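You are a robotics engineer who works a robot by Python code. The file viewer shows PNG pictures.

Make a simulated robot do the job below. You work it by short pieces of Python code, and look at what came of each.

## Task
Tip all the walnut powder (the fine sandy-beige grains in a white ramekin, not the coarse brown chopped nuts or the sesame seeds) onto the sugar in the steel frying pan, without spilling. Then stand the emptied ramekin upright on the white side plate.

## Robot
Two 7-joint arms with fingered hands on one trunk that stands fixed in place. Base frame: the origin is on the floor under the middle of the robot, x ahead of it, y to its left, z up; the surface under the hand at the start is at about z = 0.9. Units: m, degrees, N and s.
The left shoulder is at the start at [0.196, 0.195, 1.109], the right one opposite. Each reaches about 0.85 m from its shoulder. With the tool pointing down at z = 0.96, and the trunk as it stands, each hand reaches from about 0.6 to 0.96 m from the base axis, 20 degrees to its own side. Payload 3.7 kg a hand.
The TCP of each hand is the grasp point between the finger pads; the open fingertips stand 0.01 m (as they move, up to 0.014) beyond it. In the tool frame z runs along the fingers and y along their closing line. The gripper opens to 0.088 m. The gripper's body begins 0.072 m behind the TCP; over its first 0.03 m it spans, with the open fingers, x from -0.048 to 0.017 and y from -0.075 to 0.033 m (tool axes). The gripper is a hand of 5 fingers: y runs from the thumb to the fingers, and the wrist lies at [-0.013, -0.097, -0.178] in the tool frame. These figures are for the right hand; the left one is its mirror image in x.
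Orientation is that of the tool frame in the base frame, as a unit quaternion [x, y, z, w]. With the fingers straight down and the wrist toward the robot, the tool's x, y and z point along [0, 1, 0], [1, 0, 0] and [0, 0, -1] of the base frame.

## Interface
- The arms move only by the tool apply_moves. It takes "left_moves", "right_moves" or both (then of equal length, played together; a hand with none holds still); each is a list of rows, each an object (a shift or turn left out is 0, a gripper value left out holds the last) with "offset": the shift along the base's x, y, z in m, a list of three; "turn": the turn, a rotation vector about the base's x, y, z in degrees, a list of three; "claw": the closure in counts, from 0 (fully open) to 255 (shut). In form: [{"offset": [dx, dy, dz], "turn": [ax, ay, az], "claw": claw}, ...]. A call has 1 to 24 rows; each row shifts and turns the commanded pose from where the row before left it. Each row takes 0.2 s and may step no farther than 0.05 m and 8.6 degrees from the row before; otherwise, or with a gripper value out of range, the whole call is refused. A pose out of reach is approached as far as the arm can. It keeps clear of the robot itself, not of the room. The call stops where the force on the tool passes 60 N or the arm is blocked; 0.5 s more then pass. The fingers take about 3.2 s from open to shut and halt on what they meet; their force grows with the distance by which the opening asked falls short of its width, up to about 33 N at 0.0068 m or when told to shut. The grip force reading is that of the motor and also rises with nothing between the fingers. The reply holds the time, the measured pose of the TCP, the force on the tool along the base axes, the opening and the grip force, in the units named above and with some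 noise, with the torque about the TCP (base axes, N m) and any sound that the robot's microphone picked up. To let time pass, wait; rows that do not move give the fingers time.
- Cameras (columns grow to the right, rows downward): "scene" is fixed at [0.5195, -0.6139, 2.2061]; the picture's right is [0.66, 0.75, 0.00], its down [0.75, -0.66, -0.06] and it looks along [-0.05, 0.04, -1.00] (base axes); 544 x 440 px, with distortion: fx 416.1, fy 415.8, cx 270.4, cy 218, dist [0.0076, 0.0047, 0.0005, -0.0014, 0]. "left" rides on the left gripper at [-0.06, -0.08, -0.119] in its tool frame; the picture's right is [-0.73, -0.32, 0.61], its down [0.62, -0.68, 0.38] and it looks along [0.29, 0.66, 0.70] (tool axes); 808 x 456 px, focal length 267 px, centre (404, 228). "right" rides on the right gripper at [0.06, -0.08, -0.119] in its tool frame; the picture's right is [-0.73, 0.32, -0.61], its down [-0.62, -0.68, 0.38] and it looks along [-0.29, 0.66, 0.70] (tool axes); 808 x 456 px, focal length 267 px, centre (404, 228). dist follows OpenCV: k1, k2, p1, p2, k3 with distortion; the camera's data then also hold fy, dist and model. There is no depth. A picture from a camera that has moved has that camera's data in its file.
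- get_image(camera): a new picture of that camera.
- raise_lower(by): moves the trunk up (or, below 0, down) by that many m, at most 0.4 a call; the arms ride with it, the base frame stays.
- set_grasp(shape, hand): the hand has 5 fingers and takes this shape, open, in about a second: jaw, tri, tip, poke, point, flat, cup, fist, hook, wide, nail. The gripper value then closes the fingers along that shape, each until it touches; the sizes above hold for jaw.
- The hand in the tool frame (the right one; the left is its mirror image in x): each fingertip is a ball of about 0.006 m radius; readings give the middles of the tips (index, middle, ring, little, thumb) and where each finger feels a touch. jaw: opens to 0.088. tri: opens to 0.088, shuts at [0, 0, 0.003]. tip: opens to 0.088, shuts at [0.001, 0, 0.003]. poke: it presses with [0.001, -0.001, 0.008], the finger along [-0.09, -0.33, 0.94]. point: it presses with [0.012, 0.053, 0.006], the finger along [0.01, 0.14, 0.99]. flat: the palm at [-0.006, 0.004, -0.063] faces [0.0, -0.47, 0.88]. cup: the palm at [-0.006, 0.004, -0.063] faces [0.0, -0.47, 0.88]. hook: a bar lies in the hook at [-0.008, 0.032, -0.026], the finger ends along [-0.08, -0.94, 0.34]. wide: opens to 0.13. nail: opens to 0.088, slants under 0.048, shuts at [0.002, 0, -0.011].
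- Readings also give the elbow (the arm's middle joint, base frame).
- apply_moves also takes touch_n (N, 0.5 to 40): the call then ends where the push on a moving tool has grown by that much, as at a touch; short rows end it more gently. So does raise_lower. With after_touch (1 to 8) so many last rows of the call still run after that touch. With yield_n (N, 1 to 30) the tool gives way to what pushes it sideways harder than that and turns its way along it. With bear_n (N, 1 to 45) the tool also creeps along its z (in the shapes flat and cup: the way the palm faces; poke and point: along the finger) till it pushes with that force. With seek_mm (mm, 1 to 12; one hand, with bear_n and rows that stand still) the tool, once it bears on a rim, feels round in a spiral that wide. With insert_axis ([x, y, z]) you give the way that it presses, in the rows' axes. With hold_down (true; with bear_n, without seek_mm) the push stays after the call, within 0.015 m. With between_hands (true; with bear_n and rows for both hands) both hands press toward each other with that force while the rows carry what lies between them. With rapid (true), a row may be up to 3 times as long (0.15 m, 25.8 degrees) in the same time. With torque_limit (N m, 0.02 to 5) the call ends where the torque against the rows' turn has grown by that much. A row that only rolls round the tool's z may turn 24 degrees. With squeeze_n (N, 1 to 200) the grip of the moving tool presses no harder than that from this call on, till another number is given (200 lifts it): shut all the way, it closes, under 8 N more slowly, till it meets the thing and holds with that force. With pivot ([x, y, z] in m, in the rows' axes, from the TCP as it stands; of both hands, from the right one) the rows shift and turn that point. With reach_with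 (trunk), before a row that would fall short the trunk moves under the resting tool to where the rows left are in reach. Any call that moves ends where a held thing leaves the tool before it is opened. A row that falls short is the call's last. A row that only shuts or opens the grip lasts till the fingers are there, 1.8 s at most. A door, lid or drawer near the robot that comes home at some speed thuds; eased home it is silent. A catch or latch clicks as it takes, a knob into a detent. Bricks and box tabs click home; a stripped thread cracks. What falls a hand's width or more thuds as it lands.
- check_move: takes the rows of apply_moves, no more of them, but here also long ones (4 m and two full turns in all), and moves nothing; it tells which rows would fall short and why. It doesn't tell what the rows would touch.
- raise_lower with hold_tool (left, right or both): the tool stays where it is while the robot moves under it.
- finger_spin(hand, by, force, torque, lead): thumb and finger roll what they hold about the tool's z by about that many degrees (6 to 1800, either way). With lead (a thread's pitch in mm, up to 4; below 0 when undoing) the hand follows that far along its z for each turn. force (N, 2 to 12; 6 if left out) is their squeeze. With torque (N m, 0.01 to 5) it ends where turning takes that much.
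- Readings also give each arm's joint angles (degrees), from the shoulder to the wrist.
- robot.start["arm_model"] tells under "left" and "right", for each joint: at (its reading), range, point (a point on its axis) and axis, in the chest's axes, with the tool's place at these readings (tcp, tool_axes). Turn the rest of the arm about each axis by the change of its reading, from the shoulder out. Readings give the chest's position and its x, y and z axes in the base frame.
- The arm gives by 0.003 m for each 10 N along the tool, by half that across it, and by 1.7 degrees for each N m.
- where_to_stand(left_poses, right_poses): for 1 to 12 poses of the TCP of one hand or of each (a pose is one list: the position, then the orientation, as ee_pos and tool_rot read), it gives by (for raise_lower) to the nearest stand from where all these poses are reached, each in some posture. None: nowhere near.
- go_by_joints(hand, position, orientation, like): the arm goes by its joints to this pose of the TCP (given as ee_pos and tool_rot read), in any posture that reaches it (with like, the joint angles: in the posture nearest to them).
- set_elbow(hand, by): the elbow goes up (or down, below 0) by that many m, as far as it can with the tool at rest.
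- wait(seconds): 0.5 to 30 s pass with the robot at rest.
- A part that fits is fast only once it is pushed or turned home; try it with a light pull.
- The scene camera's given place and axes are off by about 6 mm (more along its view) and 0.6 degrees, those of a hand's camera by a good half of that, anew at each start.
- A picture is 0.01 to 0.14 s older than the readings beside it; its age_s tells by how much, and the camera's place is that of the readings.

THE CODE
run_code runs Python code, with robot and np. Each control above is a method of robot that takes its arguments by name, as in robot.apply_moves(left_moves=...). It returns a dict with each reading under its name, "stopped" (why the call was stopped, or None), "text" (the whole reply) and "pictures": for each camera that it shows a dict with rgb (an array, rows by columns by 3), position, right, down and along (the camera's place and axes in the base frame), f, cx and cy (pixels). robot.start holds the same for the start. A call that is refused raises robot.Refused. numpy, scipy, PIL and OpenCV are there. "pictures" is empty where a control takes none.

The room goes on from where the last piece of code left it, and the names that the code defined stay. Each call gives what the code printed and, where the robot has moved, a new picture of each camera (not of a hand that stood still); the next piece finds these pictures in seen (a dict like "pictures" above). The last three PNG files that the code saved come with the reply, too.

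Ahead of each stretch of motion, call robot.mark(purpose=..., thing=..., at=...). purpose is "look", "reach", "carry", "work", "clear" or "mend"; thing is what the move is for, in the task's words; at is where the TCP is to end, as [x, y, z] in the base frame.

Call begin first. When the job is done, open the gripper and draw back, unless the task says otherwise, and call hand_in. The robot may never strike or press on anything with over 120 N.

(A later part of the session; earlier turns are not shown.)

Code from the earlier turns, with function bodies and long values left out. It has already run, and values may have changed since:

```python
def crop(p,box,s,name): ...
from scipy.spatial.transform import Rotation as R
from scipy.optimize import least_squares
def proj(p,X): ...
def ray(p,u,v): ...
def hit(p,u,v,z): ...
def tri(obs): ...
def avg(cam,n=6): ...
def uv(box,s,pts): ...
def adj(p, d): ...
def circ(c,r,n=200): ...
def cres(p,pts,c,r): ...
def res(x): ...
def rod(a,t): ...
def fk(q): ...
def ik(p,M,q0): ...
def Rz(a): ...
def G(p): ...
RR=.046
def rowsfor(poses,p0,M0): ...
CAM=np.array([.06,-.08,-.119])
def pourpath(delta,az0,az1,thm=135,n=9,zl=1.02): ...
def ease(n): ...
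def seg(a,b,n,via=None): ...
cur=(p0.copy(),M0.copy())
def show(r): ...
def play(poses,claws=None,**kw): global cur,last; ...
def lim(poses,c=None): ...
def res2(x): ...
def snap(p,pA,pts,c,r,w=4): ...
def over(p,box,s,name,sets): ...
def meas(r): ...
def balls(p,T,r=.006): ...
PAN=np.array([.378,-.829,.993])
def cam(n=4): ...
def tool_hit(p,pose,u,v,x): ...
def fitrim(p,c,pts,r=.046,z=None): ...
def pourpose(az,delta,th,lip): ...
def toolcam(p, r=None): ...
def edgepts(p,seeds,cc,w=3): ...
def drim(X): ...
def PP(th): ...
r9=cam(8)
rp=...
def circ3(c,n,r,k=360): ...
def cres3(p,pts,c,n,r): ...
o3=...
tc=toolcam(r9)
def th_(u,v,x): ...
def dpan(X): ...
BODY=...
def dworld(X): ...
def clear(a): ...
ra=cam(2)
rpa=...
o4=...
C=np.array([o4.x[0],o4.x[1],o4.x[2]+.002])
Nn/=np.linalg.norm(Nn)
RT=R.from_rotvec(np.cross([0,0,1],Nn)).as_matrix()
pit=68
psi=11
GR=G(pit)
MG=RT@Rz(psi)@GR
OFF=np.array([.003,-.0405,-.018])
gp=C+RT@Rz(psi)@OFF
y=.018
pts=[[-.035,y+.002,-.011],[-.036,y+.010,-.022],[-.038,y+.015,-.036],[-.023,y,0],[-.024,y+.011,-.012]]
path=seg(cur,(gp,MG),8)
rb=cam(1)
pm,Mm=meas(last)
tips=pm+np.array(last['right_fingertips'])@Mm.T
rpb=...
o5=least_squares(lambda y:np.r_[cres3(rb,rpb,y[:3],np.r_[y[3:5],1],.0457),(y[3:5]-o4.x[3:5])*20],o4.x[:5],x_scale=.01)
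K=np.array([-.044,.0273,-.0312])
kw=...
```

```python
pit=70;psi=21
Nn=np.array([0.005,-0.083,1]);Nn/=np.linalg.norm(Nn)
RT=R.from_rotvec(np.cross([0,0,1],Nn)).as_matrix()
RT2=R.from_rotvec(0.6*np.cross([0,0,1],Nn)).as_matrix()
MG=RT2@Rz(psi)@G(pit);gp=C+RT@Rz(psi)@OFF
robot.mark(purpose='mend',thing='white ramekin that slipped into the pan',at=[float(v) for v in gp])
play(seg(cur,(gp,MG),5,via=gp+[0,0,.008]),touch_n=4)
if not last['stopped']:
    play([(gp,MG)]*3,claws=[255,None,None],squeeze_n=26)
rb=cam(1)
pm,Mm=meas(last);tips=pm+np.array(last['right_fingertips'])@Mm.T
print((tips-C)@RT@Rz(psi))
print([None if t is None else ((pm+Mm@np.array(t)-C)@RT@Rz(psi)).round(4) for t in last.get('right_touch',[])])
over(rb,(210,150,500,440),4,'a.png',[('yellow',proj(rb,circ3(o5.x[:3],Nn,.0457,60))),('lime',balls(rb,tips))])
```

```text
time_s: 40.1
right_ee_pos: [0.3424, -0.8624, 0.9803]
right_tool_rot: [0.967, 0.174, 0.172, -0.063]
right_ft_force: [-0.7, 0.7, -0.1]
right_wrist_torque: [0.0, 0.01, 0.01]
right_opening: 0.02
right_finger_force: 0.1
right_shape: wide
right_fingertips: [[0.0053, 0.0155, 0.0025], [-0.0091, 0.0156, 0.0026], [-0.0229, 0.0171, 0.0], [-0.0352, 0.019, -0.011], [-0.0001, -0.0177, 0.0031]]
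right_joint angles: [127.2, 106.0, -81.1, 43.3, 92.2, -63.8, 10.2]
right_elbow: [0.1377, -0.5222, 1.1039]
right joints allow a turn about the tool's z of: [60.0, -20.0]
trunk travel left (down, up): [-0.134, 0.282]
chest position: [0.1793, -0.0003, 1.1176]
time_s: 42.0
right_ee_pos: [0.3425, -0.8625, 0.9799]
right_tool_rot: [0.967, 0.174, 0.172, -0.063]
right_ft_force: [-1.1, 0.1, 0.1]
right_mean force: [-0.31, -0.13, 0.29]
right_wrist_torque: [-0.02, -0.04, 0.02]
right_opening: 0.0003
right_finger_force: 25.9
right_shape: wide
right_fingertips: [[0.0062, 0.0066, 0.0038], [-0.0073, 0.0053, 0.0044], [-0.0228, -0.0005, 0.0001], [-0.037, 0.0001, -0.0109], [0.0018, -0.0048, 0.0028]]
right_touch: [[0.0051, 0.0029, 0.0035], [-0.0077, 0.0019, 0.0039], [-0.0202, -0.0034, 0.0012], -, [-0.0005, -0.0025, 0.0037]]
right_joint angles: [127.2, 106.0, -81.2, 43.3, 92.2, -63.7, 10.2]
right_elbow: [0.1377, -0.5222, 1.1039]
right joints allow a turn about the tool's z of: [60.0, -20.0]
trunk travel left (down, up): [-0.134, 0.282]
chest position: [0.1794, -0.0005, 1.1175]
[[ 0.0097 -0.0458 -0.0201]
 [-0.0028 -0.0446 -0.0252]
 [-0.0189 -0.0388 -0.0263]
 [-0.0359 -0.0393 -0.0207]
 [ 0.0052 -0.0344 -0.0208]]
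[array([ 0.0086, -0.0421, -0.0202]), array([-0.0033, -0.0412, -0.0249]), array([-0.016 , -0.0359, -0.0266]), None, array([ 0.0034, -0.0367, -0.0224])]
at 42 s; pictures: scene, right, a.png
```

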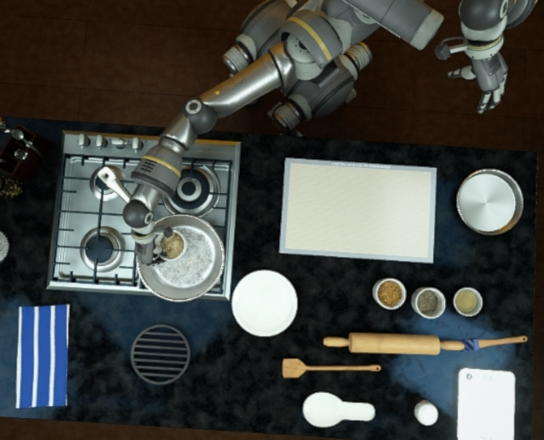

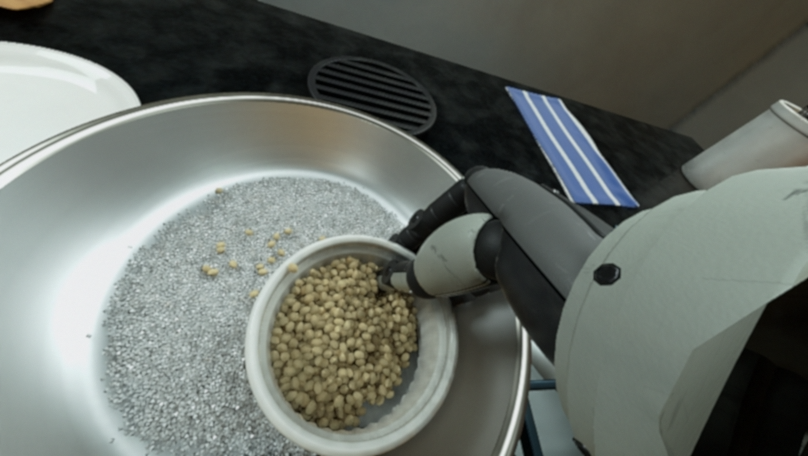

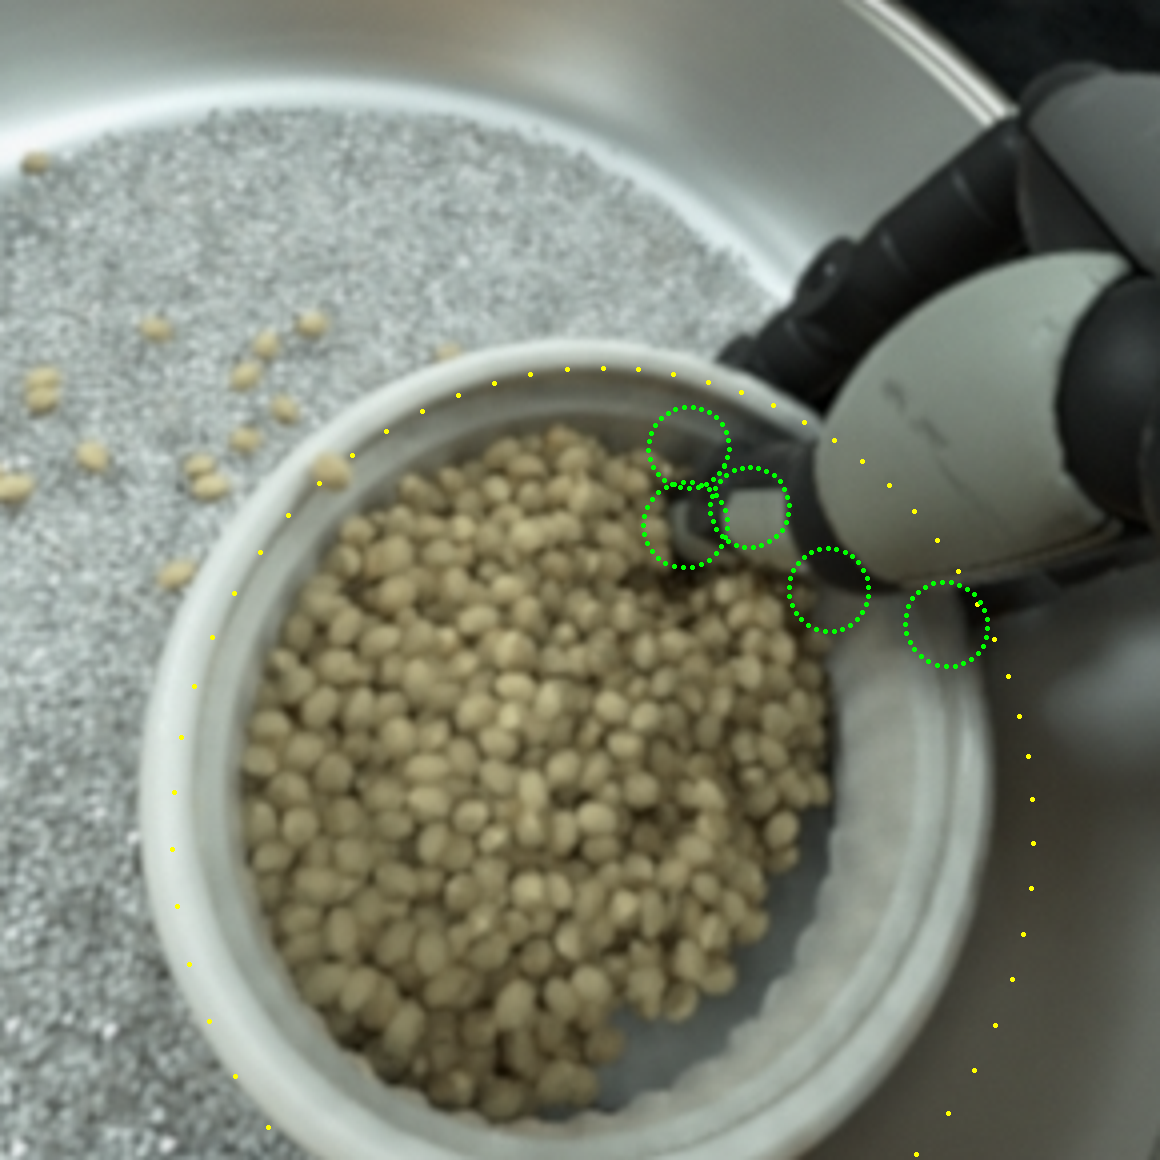

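```python
rgr=rb
up=gp+[0,0,0.024]
robot.mark(purpose='mend',thing='white ramekin that slipped into the pan',at=[float(v) for v in up])
play(seg(cur,(up,MG),6)+[(up,MG)]*3)
rc1=cam(1)
a=np.concatenate([rgr['rgb'][190:456,220:500],rc1['rgb'][190:456,220:500]],1);crop(a,(0,0,560,266),3,'a.png')
```

```text
time_s: 44.2
right_ee_pos: [0.3424, -0.8618, 1.0045]
right_tool_rot: [0.967, 0.174, 0.173, -0.063]
right_ft_force: [-0.5, 0.6, -2.6]
right_mean force: [0.18, 0.12, -2.36]
right_wrist_torque: [-0.1, -0.03, 0.02]
right_opening: 0.0003
right_finger_force: 25.6
right_shape: wide
right_fingertips: [[0.0062, 0.0066, 0.0038], [-0.0073, 0.0053, 0.0044], [-0.0228, -0.0005, 0.0001], [-0.037, 0.0001, -0.0109], [0.0018, -0.0048, 0.0028]]
right_touch: [[0.005, 0.0026, 0.0038], [-0.0075, 0.0016, 0.0049], [-0.0197, -0.004, 0.0008], -, [0.0007, -0.0026, 0.0026]]
right_joint angles: [124.9, 105.0, -74.1, 42.5, 88.8, -67.2, 10.5]
right_elbow: [0.1357, -0.5225, 1.1123]
right joints allow a turn about the tool's z of: [50.0, -20.0]
trunk travel left (down, up): [-0.134, 0.282]
chest position: [0.1796, -0.0006, 1.1175]
at 44 s; pictures: scene, right, a.png
```

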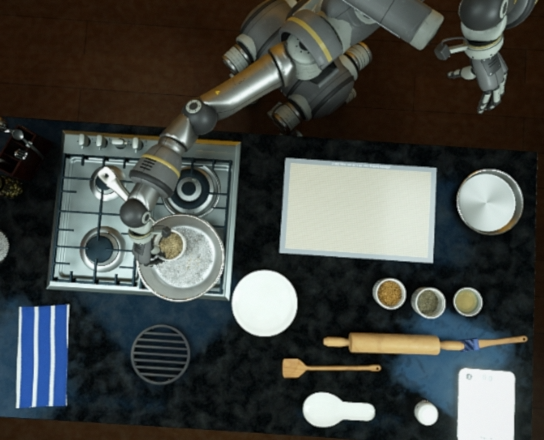

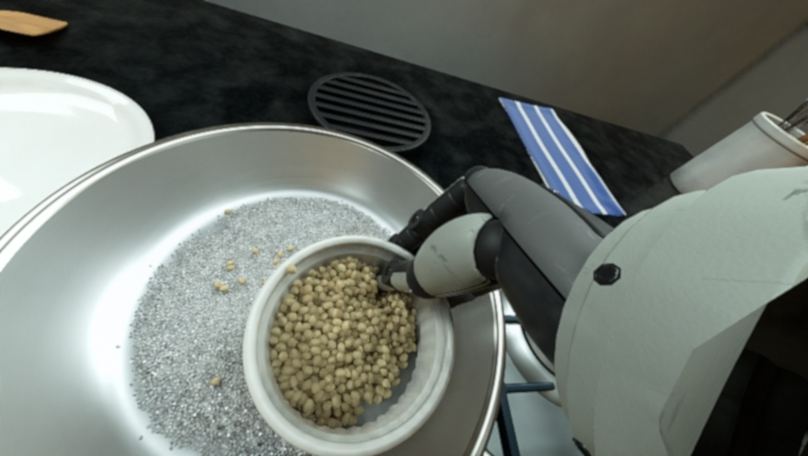

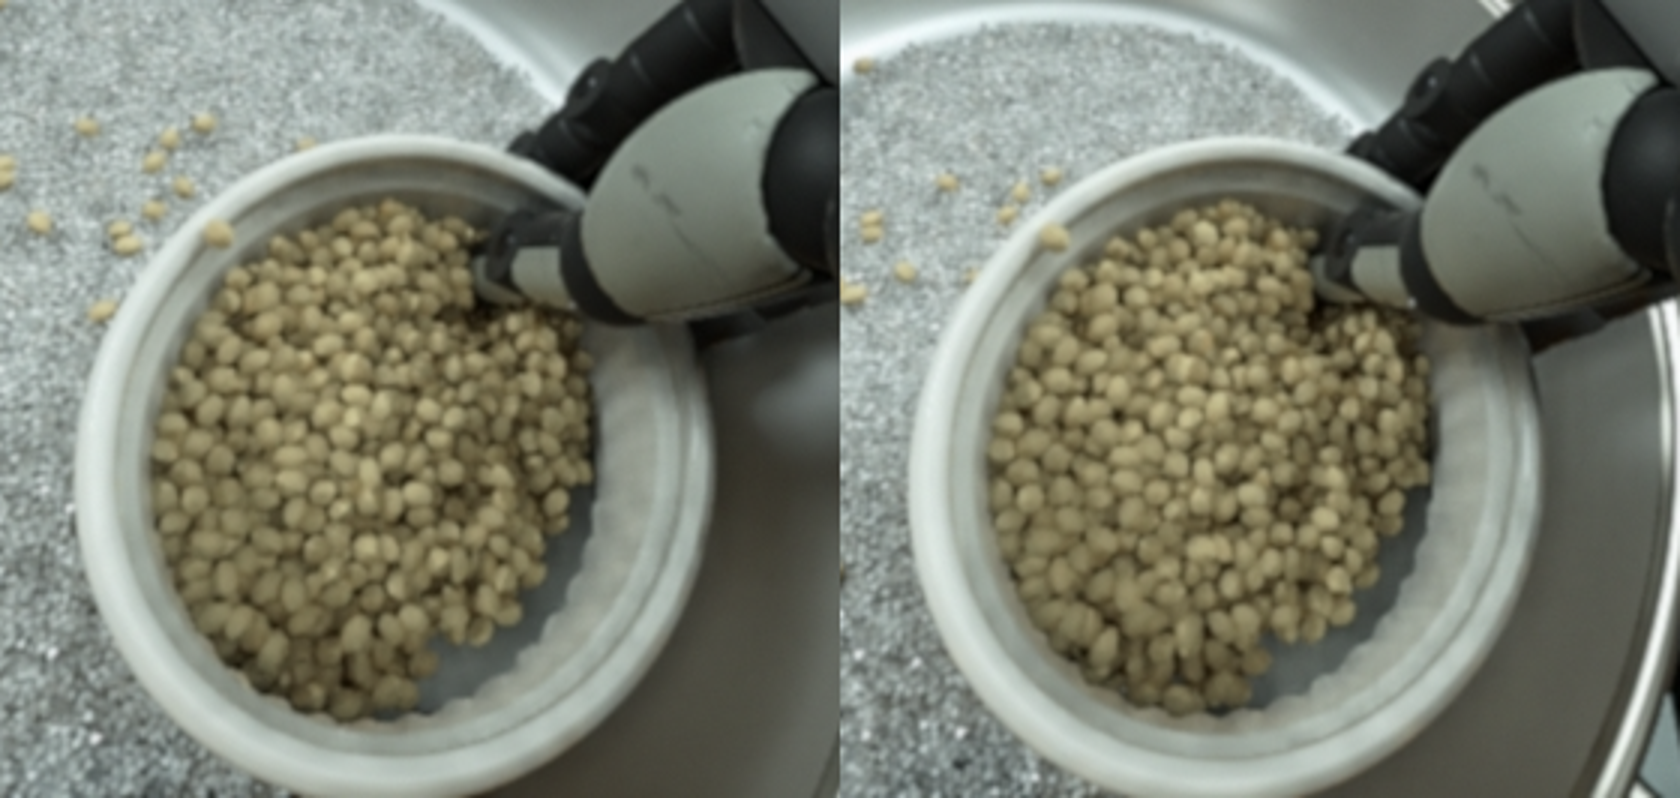

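```python
pm,Mm=meas(last)
rpc=uv((220,190),3,[(68,490),(85,380),(140,275),(215,205),(310,155),(410,137),(500,153),(580,200),(690,370),(704,470),(685,580),(620,700),(520,780),(260,783),(150,705),(88,600)])
c0=Mm.T@(C+[0.003,0,.022]-pm);n0=Mm.T@np.array([0,0,1.])
def fit_in_hand(pts,c0,n0,w=5):
    o=least_squares(lambda y:np.r_[cres3(tc,pts,y[:3],n0+[y[3],y[4],0],.0457),y[3:5]*w],[*c0,0,0],x_scale=.01,max_nfev=25)
    n=n0+[o.x[3],o.x[4],0];return o.x[:3],n/np.linalg.norm(n),o.fun.round(1)
cT,nT,e=fit_in_hand(rpc,c0,n0);print(cT,nT,e);print('world',pm+Mm@cT,Mm@nT)
def setgrip(cT,nT):
    global GR,OFF
    l=np.array([0,-1.,0]);l-=nT*(l@nT);l/=np.linalg.norm(l);f=np.cross(l,nT)
    GR=np.array([f,l,nT]);OFF=-GR@(cT+.002*nT)
setgrip(cT,nT);print(GR,OFF)
DEL=-18
def PP(th):
    az=np.interp(th,[0,60,135,160],[3,22,55,62]);d=np.array([np.cos(np.radians(az)),np.sin(np.radians(az)),0])
    lip=PAN-np.interp(th,[0,60,135],[0.004,0.012,0.008])*d+[0,np.interp(th,[0,45],[-0.008,0.004]),0]
    lip[2]=np.interp(th,[0,25,60,90,100,105,115,125,135,145],[1.026,1.022,1.010,1.010,1.016,1.023,1.044,1.066,1.088,1.108])
    return pourpose(az,DEL,th,lip)
for th in range(0,146,15):
    a=PP(th);B=a[1]@GR.T;cc=a[0]-B@OFF
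    low=min(dpan(x) for x in circ3(cc-.046*B[:,2],B[:,2],.042,16))
    print(th,a[0].round(3),'clear',round(clear(a),3),'ramekin',round(low,3),'little',round(dpan(a[0]+a[1]@K),3))
print(lim([PP(0)]))
print(robot.check_move(right_moves=rowsfor([PP(t) for t in range(10,141,10)],*cur))['text'])
```

```text
[ 0.0091 -0.038  -0.0112] [ 0.3257 -0.0462 -0.9443] [-0.9 -0.6  0.1  1.4  0.9 -0.7 -1.2 -0.2  0.9  0.5  0.4 -0.7 -1.   1.4  0.3 -0.5 -0.2  0.1]
world [ 0.3333 -0.8256  1.0206] [-0.0256 -0.0264  0.9993]
[[ 0.9453 -0.      0.3261]
 [-0.0151 -0.9989  0.0437]
 [ 0.3257 -0.0462 -0.9443]] [-0.0049 -0.0373 -0.0173]
0 [ 0.337 -0.876  1.009] clear 0.075 ramekin 0.019 little 0.03
15 [ 0.335 -0.876  1.017] clear 0.087 ramekin 0.021 little 0.048
30 [ 0.337 -0.876  1.025] clear 0.095 ramekin 0.032 little 0.065
45 [ 0.341 -0.875  1.031] clear 0.097 ramekin 0.035 little 0.079
60 [ 0.349 -0.877  1.035] clear 0.091 ramekin 0.04 little 0.089
75 [ 0.362 -0.876  1.043] clear 0.073 ramekin 0.051 little 0.101
90 [ 0.377 -0.871  1.049] clear 0.041 ramekin 0.063 little 0.107
105 [ 0.391 -0.863  1.065] clear 0.021 ramekin 0.085 little 0.117
120 [ 0.403 -0.853  1.098] clear 0.018 ramekin 0.118 little 0.138
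135 [ 0.413 -0.84   1.128] clear 0.017 ramekin 0.157 little 0.157
(np.float64(0.014750643705845798), np.float64(1.8289904172932807))
every row is in reach
right fingertips at the last pose, as now bent (base frame): [[0.413, -0.844, 1.133], [0.419, -0.84, 1.144], [0.426, -0.83, 1.156], [0.438, -0.821, 1.161], [0.409, -0.834, 1.138]]
at 48 s; pictures: scene
```

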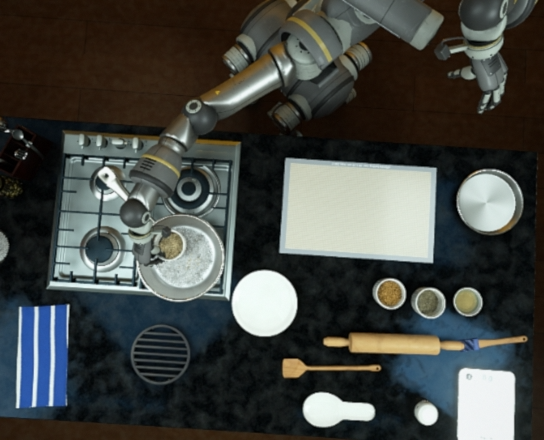

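```python
d0=cur[0]-PP(0)[0];w0=R.from_matrix(cur[1]@PP(0)[1].T).as_rotvec()
def PB(th):
    s=np.clip(1-th/40,0,1);a=PP(th);return a[0]+s*d0,R.from_rotvec(s*w0).as_matrix()@a[1]
ths=np.cumsum([1,2,3]+[3.5]*19+[3,2])
path=[PB(t) for t in ths];print(lim(path),ths[-1])
robot.mark(purpose='work',thing='tip the walnut powder onto the sugar in the steel frying pan',at=[float(v) for v in PP(125)[0]])
play(path)
```

```text
(np.float64(0.0037333842489514738), np.float64(3.8239513769502054)) 77.5
time_s: 53.3
right_ee_pos: [0.3651, -0.875, 1.0448]
right_tool_rot: [0.808, 0.301, -0.506, -0.009]
right_ft_force: [-0.8, -0.8, -1.1]
right_wrist_torque: [-0.05, -0.05, 0.0]
right_opening: 0.0003
right_finger_force: 25.9
right_shape: wide
right_fingertips: [[0.0056, 0.0099, 0.0042], [-0.0062, 0.0022, 0.0029], [-0.0218, -0.0032, -0.0025], [-0.037, 0.0001, -0.0109], [0.005, -0.0032, 0.0023]]
right_touch: [[0.0064, 0.0059, 0.0052], [-0.0054, -0.0003, 0.005], -, -, [0.0031, -0.0014, 0.003]]
right_joint angles: [105.5, 83.4, -53.7, 42.7, 20.8, -85.1, -17.7]
right_elbow: [0.2622, -0.5235, 1.1084]
right joints allow a turn about the tool's z of: [70.0, -20.0]
trunk travel left (down, up): [-0.134, 0.282]
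chest position: [0.1795, -0.0006, 1.1176]
at 53 s; pictures: scene, right
```

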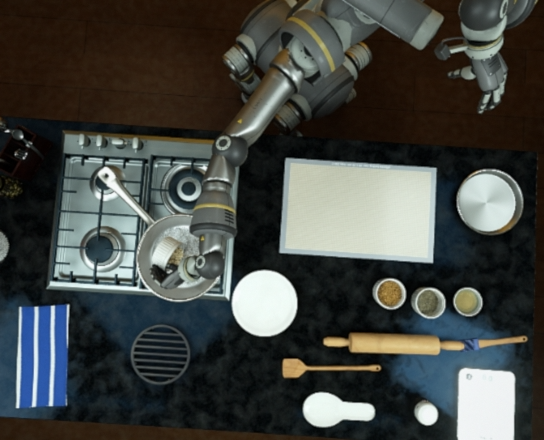

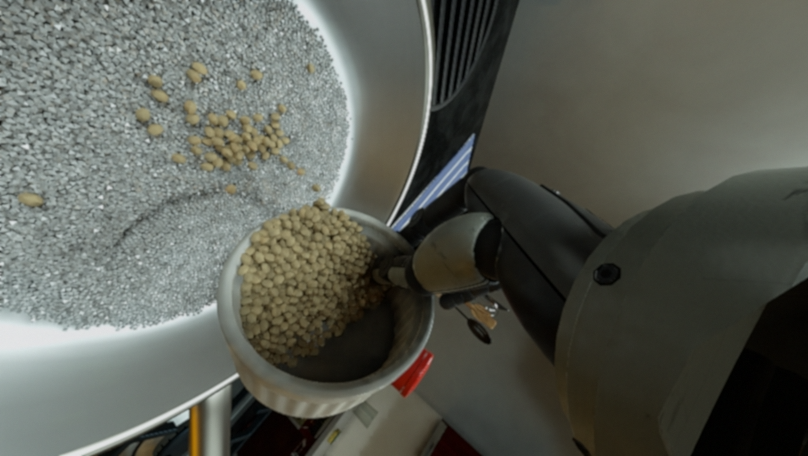

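```python
rd=cam(1)
pm,Mm=meas(last)
a=np.concatenate([seen['right']['rgb'][170:436,200:480],rd['rgb'][170:436,200:480]],1);crop(255*(a/255)**.7,(0,0,560,266),3,'a.png')
pts=[(218,300),(222,272),(235,249),(345,208),(380,221),(405,243),(434,310),(428,340),(410,367),(380,387),(340,398),(300,394),(262,378),(236,352),(222,325)]
c1,n1,e=fit_in_hand(pts,cT,nT,1);print(c1,n1,e,'world',pm+Mm@c1,Mm@n1)
c1b,n1b,e=fit_in_hand(pts,np.array([.025,-.025,-.01]),np.array([0,.3,-.95]),1);print(c1b,n1b,e,'world',pm+Mm@c1b,Mm@n1b)
over(255*(rd['rgb']/255)**.7,(200,170,480,436),4,'b.png',[('cyan',proj(tc,circ3(c1,n1,.0457,50))),('red',proj(tc,circ3(c1-.043*n1,n1,.041,50))),('lime',balls(tc,np.array(last['right_fingertips'])))])
```

```text
[ 0.0279 -0.0268 -0.0128] [ 0.3261  0.1411 -0.9347] [-0.  -0.2  0.9 -1.1 -0.7  1.8 -0.  -0.7 -0.5  0.7  0.2  0.5 -0.6 -0.  -0.2  0.   0.2] world [ 0.3714 -0.8356  1.0369] [0.937  0.3174 0.1457]
[ 0.0279 -0.0268 -0.0128] [ 0.326   0.1412 -0.9348] [-0.  -0.2  0.9 -1.1 -0.7  1.8 -0.  -0.7 -0.5  0.7  0.2  0.5 -0.6 -0.  -0.2  0.3 -0.2] world [ 0.3714 -0.8356  1.0369] [0.9371 0.3173 0.1457]
at 56 s; pictures: a.png, b.png
```

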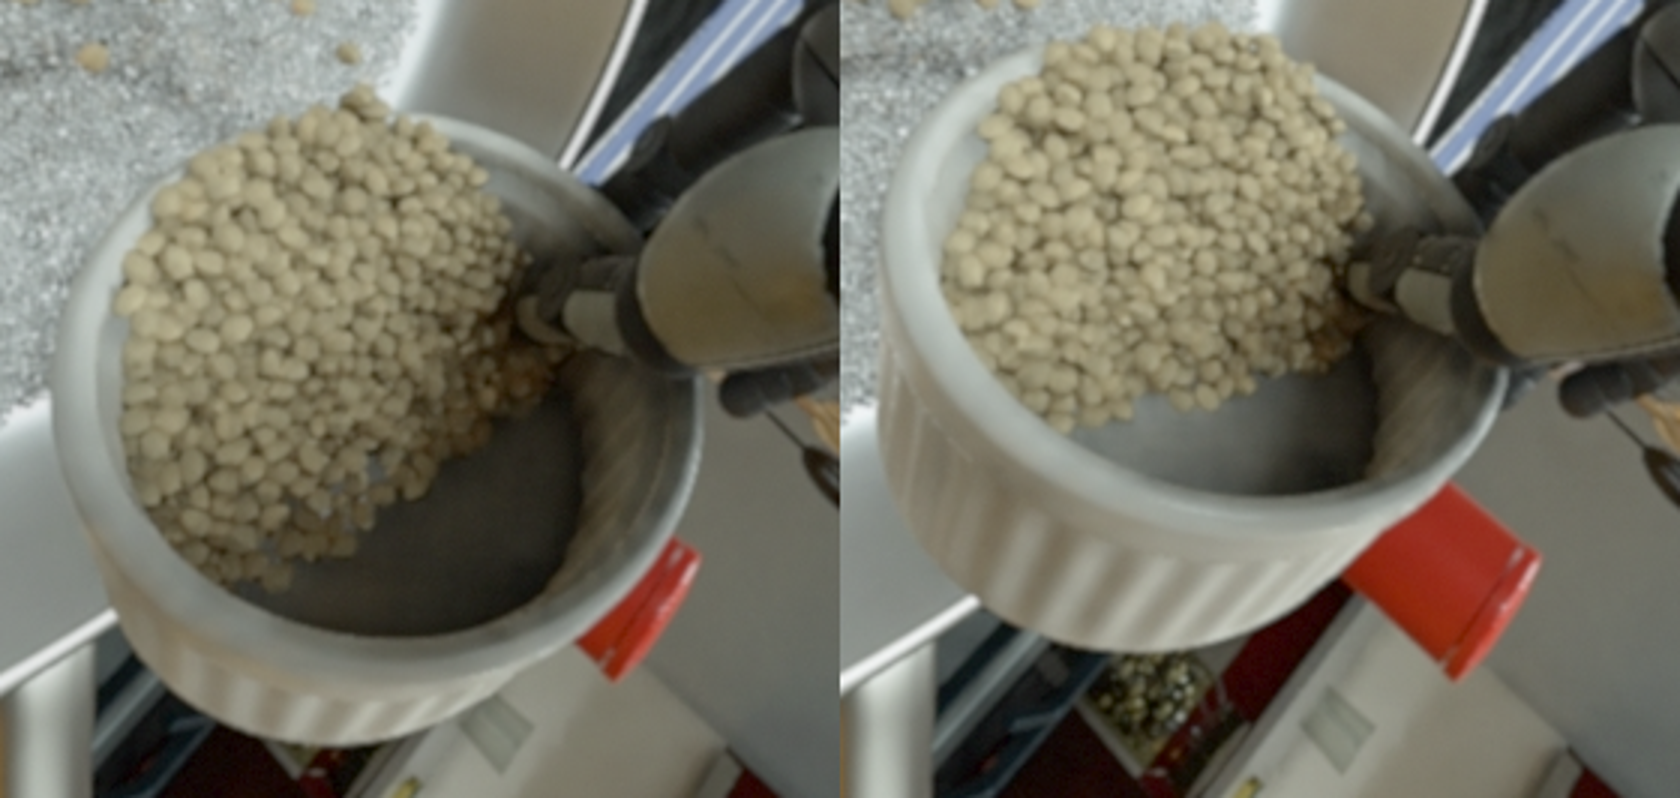

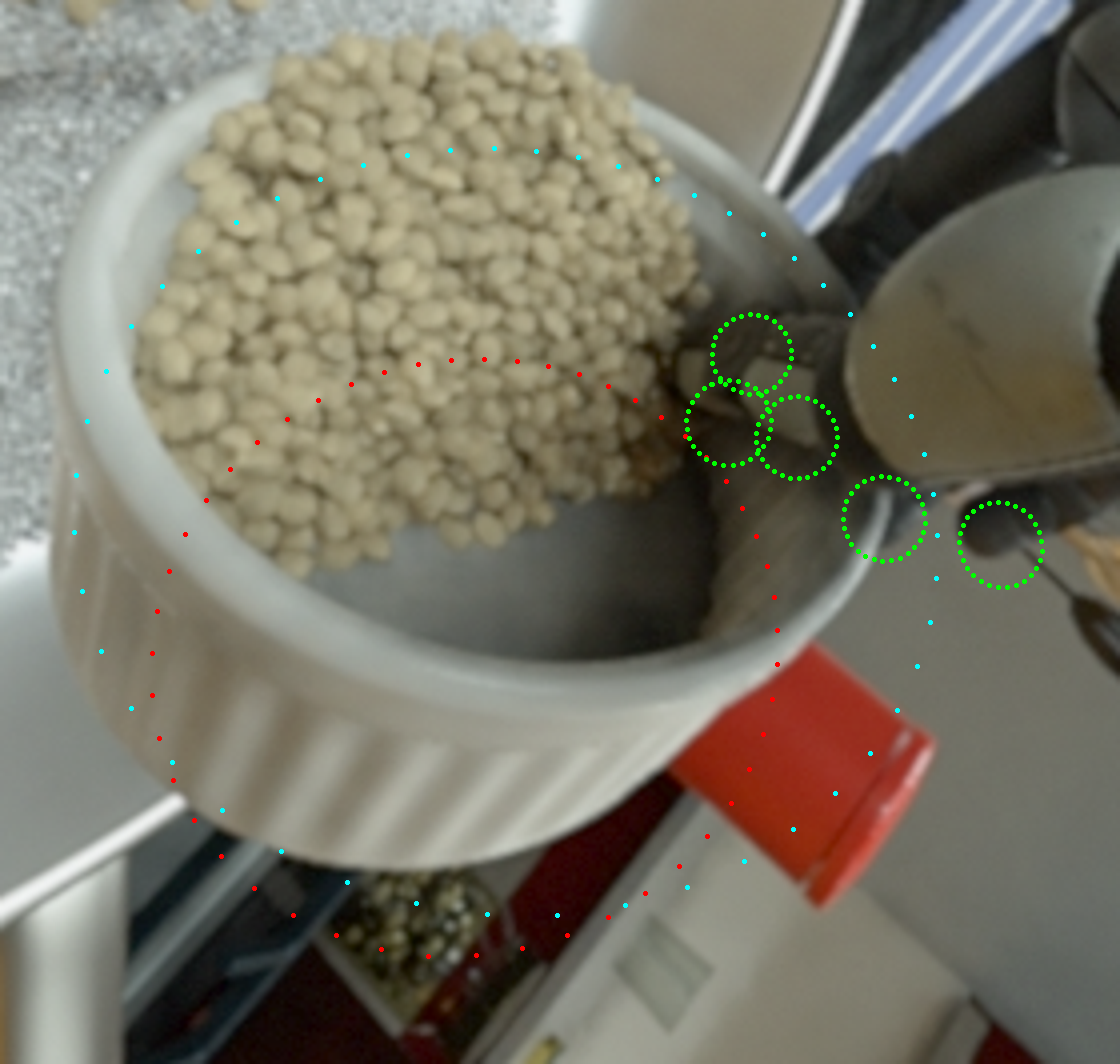

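```python
cw=cur[0]+cur[1]@np.array([.040,-.014,-.012]);nw=cur[1]@np.array([.30,.30,-.9]);nw/=np.linalg.norm(nw)
angs=np.cumsum([4,7,8.4,8.4,8.4,8.4,7,5,3,1.5])
path=[];need=[]
for a in angs:
    Q=R.from_rotvec(-np.radians(a)*nw).as_matrix();pz=(cw+Q@(cur[0]-cw),Q@cur[1])
    for dz in np.arange(0,.1,.003):
        if all(clear((pz[0]+[0,0,dz+k],pz[1]))>0.013 for k in (0,.015,.03)):break
    need.append(dz);path.append(pz)
path=[(p+np.array([-0.012,0.002,need[-1]])*(a/angs[-1])**2,M) for (p,M),a in zip(path,angs)]
print(np.round(need,3),[round(clear(a),3) for a in path],lim(path))
w=robot.wait(seconds=0.5)
held=w['right_mean force'][2]<-1.0
if held:
    robot.mark(purpose='mend',thing='white ramekin swinging in the pinch',at=[float(v) for v in path[-1][0]])
    play(path)
print('BEFORE');show(w)
```

```text
[0.    0.    0.    0.    0.012 0.027 0.039 0.045 0.051 0.054] [np.float64(0.061), np.float64(0.051), np.float64(0.04), np.float64(0.03), np.float64(0.023), np.float64(0.018), np.float64(0.015), np.float64(0.015), np.float64(0.016), np.float64(0.016)] (np.float64(0.012965850053437672), np.float64(8.400000000000002))
time_s: 58.7
right_ee_pos: [0.3441, -0.8371, 1.1141]
right_tool_rot: [0.762, -0.036, -0.513, 0.393]
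right_ft_force: [0.4, -0.6, -2.4]
right_wrist_torque: [0.05, -0.01, 0.01]
right_opening: 0.0003
right_finger_force: 26.2
right_shape: wide
right_fingertips: [[0.0046, 0.0104, 0.0051], [-0.0084, -0.0043, 0.0001], [-0.0218, -0.0032, -0.0025], [-0.037, 0.0001, -0.0109], [0.0092, 0.0009, 0.0014]]
right_touch: [[0.0066, 0.0075, 0.0048], [-0.004, -0.0065, 0.0026], -, -, [0.0079, 0.0029, 0.0028]]
right_joint angles: [91.0, 100.2, -70.9, 78.9, -7.0, -97.8, 45.4]
right_elbow: [0.1743, -0.5293, 1.1308]
right joints allow a turn about the tool's z of: [70.0, -130.0]
trunk travel left (down, up): [-0.134, 0.282]
chest position: [0.1798, -0.0007, 1.1172]
BEFORE
time_s: 56.2
right_ee_pos: [0.3649, -0.8751, 1.0448]
right_tool_rot: [0.808, 0.301, -0.506, -0.009]
right_ft_force: [0.5, 0.1, -2.1]
right_mean force: [-0.13, 0.17, -2.43]
right_wrist_torque: [-0.11, 0.01, 0.02]
right_opening: 0.0003
right_finger_force: 25.9
right_shape: wide
right_fingertips: [[0.0046, 0.0104, 0.0051], [-0.0084, -0.0043, 0.0001], [-0.0218, -0.0032, -0.0025], [-0.037, 0.0001, -0.0109], [0.0092, 0.0009, 0.0014]]
right_touch: [[0.0073, 0.0082, 0.0051], [-0.0039, -0.0062, 0.0026], -, -, [0.008, 0.0032, 0.002]]
right_joint angles: [105.5, 83.4, -53.7, 42.6, 20.7, -85.1, -17.7]
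right_elbow: [0.2622, -0.5235, 1.1084]
trunk travel left (down, up): [-0.134, 0.282]
chest position: [0.1795, -0.0006, 1.1175]
at 59 s; pictures: scene, right
```

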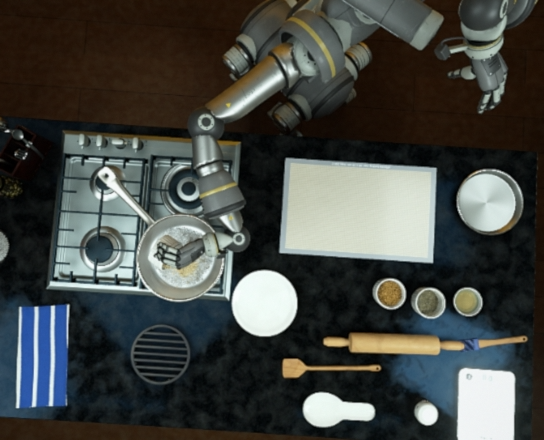

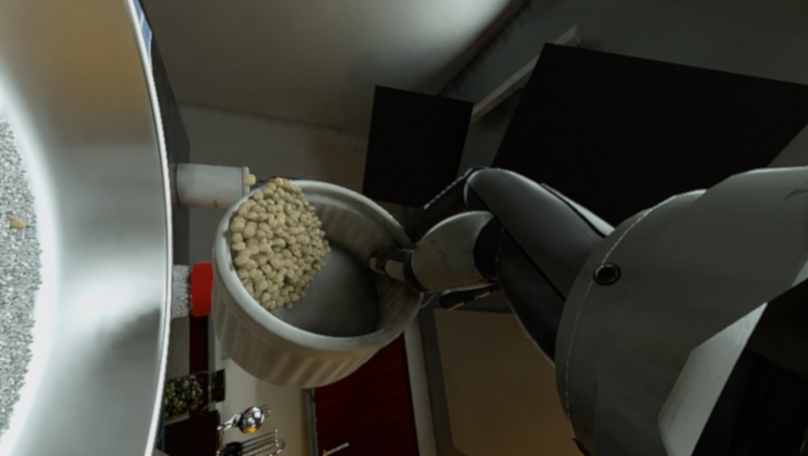

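```python
re_=seen['right'];pm,Mm=meas(last)
pts=[(214,255),(217,232),(227,211),(300,180),(335,184),(365,196),(392,217),(405,235),(423,295),(412,318),(390,337),(360,347),(325,349),(290,341),(255,322),(228,292)]
c2_,n2,e=fit_in_hand(pts,np.array([.036,-.018,-.012]),np.array([.3,.3,-.9]),1);print(c2_,n2,e,'world',pm+Mm@c2_,Mm@n2)
over(255*(re_['rgb']/255)**.7,(190,150,480,416),4,'b.png',[('cyan',proj(tc,circ3(c2_,n2,.0457,50))),('red',proj(tc,circ3(c2_-.043*n2,n2,.041,50)))])
crop(seen['scene'],(110,170,310,345),6,'a.png')
print('g tool',Mm.T@[0,0,-1],'cam',pm+Mm@CAM,[round(dworld(pm+Mm@x)-r,3) for x,r in BODY])
```

```text
[ 0.0383 -0.0163 -0.015 ] [ 0.2389  0.2228 -0.9451] [-0.5  0.6  0.2  0.2 -0.9 -1.1  0.2  2.3 -1.2 -0.5  0.1  1.1  0.3 -0.2 -0.6  0.1 -0.1 -0.1] world [ 0.3686 -0.835   1.0773] [0.9561 0.2685 0.117 ]
g tool [ 0.7538 -0.6361  0.1644] cam [ 0.4409 -0.7426  1.0375] [np.float64(0.018), np.float64(0.051), np.float64(0.078), np.float64(0.069), np.float64(0.139), np.float64(0.116)]
at 59 s; pictures: b.png, a.png
```

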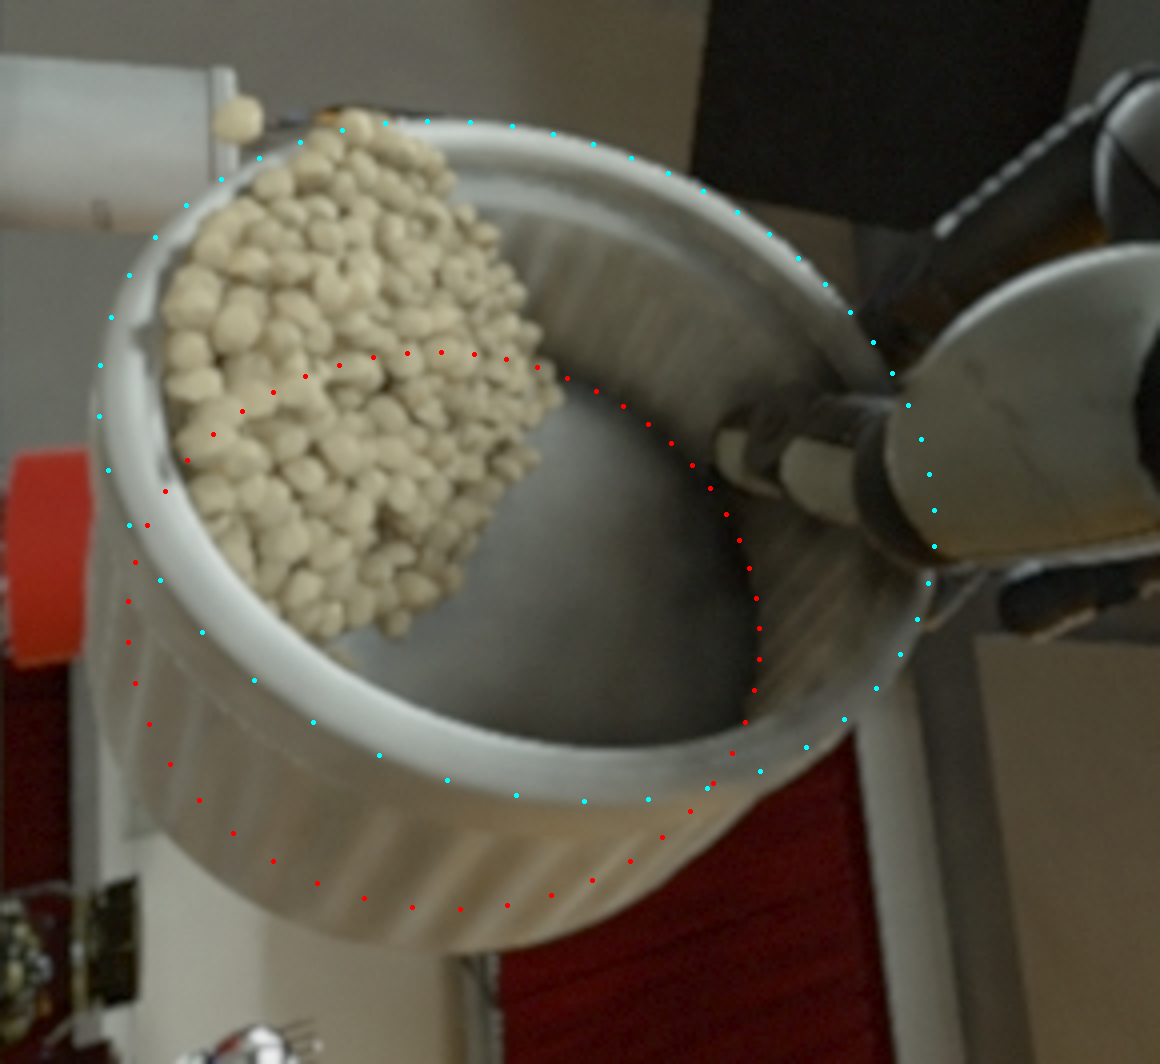

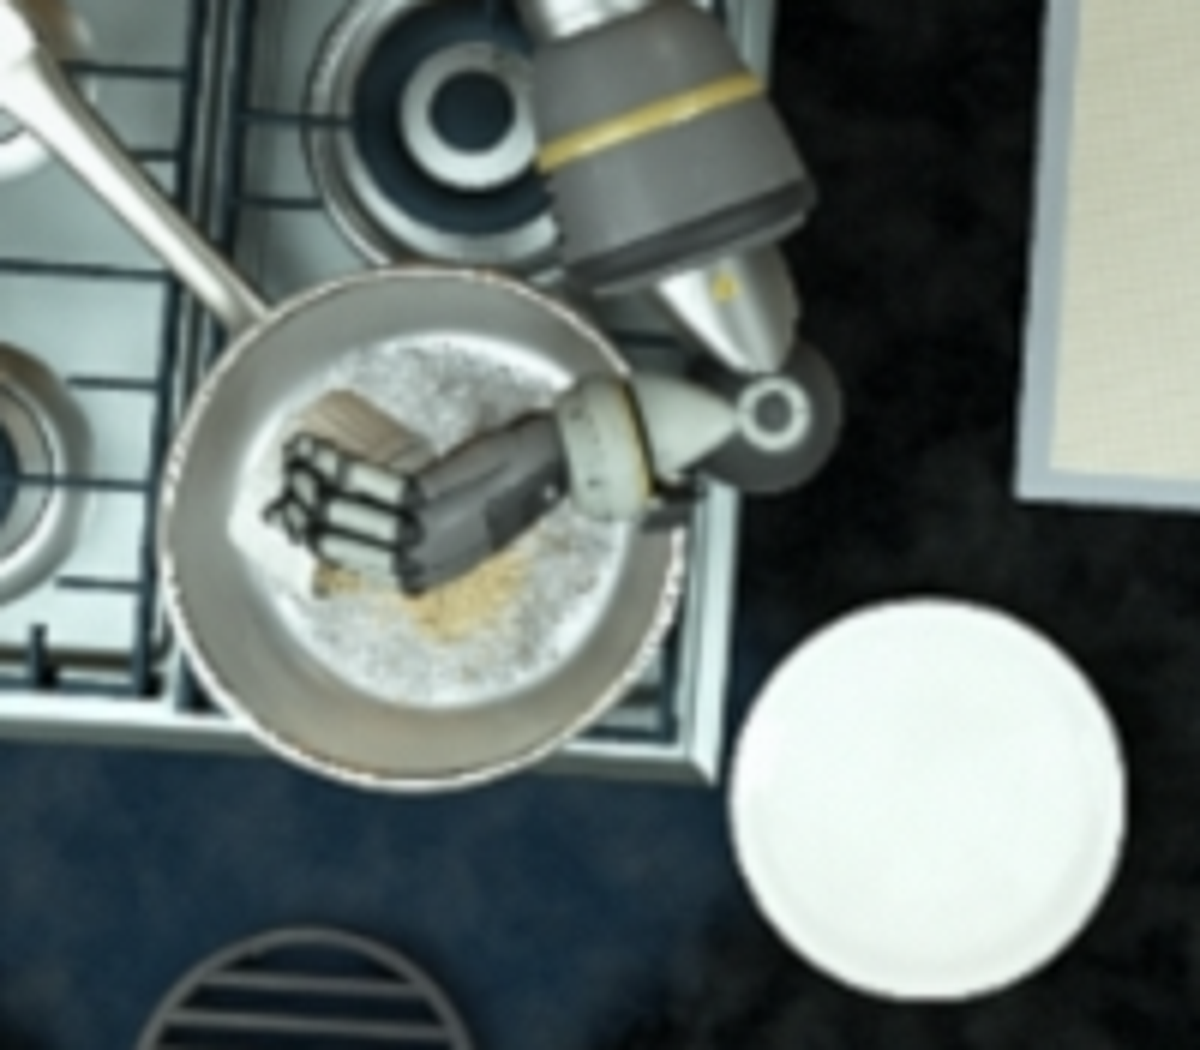

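```python
cT,nT=c2_,n2
setgrip(cT,nT)
def params(pose):
    B=pose[1]@GR.T;az,th,g=R.from_matrix(B).as_euler('ZYZ',degrees=True)
    Bq=Rz(az)@R.from_euler('y',th,degrees=True).as_matrix()
    return az,-g,th,pose[0]-B@OFF+Bq@[RR,0,0]
azc,dc,thc,lipc=params(cur);print(azc,dc,thc,lipc)
def PQ0(th,z):
    s=np.clip((th-thc)/(112-thc),0,1)
    az=azc+(th-thc)*0.45
    lip=lipc+s*(np.array([.368,-.836,0])-lipc);lip[2]=z
    return pourpose(az,dc-26*s,th,lip)
TH=np.array([thc,90,95,100,105,110,115,120,125,130,135,140,145]);ZZ=[]
for th in TH:
    for z in np.arange(1.0,1.15,.002):
        if all(clear(PQ0(th,z+k))>0.015 for k in (0,.015,.03)):break
    ZZ.append(z);a=PQ0(th,z);print(round(th),round(z,3),'g',(a[1].T@[0,0,-1]).round(2),'cam',(a[0]+a[1]@CAM).round(3),'wrist',(a[0]+a[1]@BODY[3][0]).round(3))
ZZ=np.maximum(ZZ,np.interp(TH,[thc,100],[lipc[2],1.026]))
def PQ(th): return PQ0(th,np.interp(th,TH,ZZ))
print(robot.check_move(right_moves=rowsfor([PQ(t) for t in TH[1:]],*cur))['text'])
```

```text
16.47674169583826 39.39193570619513 83.60852737362536 [ 0.3755 -0.8323  1.0311]
84 1.03 g [ 0.75 -0.64  0.16] cam [ 0.44  -0.741  1.035] wrist [ 0.446 -0.662  1.088]
90 1.034 g [ 0.84 -0.54  0.08] cam [ 0.432 -0.734  1.036] wrist [ 0.442 -0.659  1.093]
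95 1.036 g [ 0.89 -0.45  0.03] cam [ 0.426 -0.73   1.037] wrist [ 0.439 -0.656  1.096]
100 1.036 g [ 0.93 -0.36 -0.03] cam [ 0.42  -0.726  1.035] wrist [ 0.438 -0.654  1.095]
105 1.038 g [ 0.96 -0.26 -0.09] cam [ 0.414 -0.722  1.036] wrist [ 0.438 -0.652  1.096]
110 1.04 g [ 0.97 -0.16 -0.15] cam [ 0.409 -0.718  1.036] wrist [ 0.438 -0.65   1.095]
115 1.046 g [ 0.97 -0.11 -0.23] cam [ 0.404 -0.716  1.037] wrist [ 0.437 -0.646  1.092]
120 1.054 g [ 0.95 -0.08 -0.31] cam [ 0.399 -0.716  1.037] wrist [ 0.432 -0.641  1.086]
125 1.062 g [ 0.92 -0.06 -0.39] cam [ 0.392 -0.716  1.037] wrist [ 0.426 -0.638  1.08 ]
130 1.07 g [ 0.89 -0.03 -0.46] cam [ 0.386 -0.716  1.037] wrist [ 0.419 -0.635  1.074]
135 1.078 g [ 0.84 -0.   -0.54] cam [ 0.378 -0.718  1.038] wrist [ 0.411 -0.633  1.068]
140 1.084 g [ 0.8   0.03 -0.6 ] cam [ 0.371 -0.72   1.037] wrist [ 0.402 -0.633  1.06 ]
145 1.09 g [ 0.74  0.05 -0.67] cam [ 0.363 -0.723  1.036] wrist [ 0.392 -0.634  1.052]
every row is in reach
right fingertips at the last pose, as now bent (base frame): [[0.422, -0.817, 1.155], [0.417, -0.8, 1.162], [0.421, -0.79, 1.171], [0.432, -0.778, 1.176], [0.413, -0.813, 1.15]]
at 60 s; pictures: scene
```

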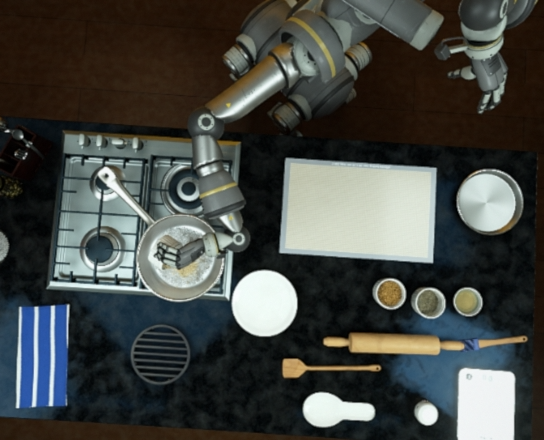

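```python
def PQ0(th,z):
    s=np.clip((th-thc)/(112-thc),0,1)
    az=azc+(th-thc)*0.45
    lip=lipc+s*(np.array([.366,-.836,0])-lipc);lip[2]=z
    return pourpose(az,dc-15*s,th,lip)
ZZ=[]
for th in TH:
    for z in np.arange(1.028,1.15,.002):
        if all(clear(PQ0(th,z+k))>0.013 for k in (0,.02)):break
    ZZ.append(z)
ZZ[0]=lipc[2];print(np.round(ZZ,3))
ths=thc+np.cumsum([.6,1.2]+[1.75]*20+[1.2,.6])
path=[PQ(t) for t in ths];print(lim(path),ths[-1])
robot.mark(purpose='work',thing='tip the walnut powder onto the sugar in the steel frying pan',at=[float(v) for v in path[-1][0]])
play(path)
```

```text
[1.031 1.034 1.04  1.044 1.048 1.052 1.058 1.066 1.072 1.078 1.084 1.09  1.094]
(np.float64(0.003529330721576369), np.float64(2.152151882918507)) 122.20852737362537
time_s: 64.6
right_ee_pos: [0.391, -0.8245, 1.1522]
right_tool_rot: [-0.523, -0.175, 0.698, -0.457]
right_ft_force: [0.5, 0.6, -1.1]
right_wrist_torque: [-0.01, -0.04, -0.02]
right_opening: 0.0003
right_finger_force: 26.4
right_shape: wide
right_fingertips: [[0.0059, 0.0103, 0.0048], [-0.0084, -0.0043, 0.0001], [-0.0218, -0.0032, -0.0025], [-0.037, 0.0001, -0.0109], [0.011, 0.0008, 0.0014]]
right_touch: [[0.0074, 0.0079, 0.0047], [-0.0037, -0.0056, 0.0014], -, -, [0.0083, 0.0025, 0.0026]]
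right_joint angles: [79.5, 108.2, -70.5, 89.8, -20.1, -81.3, 23.4]
right_elbow: [0.1467, -0.5186, 1.1682]
right joints allow a turn about the tool's z of: [110.0, -140.0]
trunk travel left (down, up): [-0.134, 0.282]
chest position: [0.1798, -0.0005, 1.1172]
at 65 s; pictures: scene, right
```

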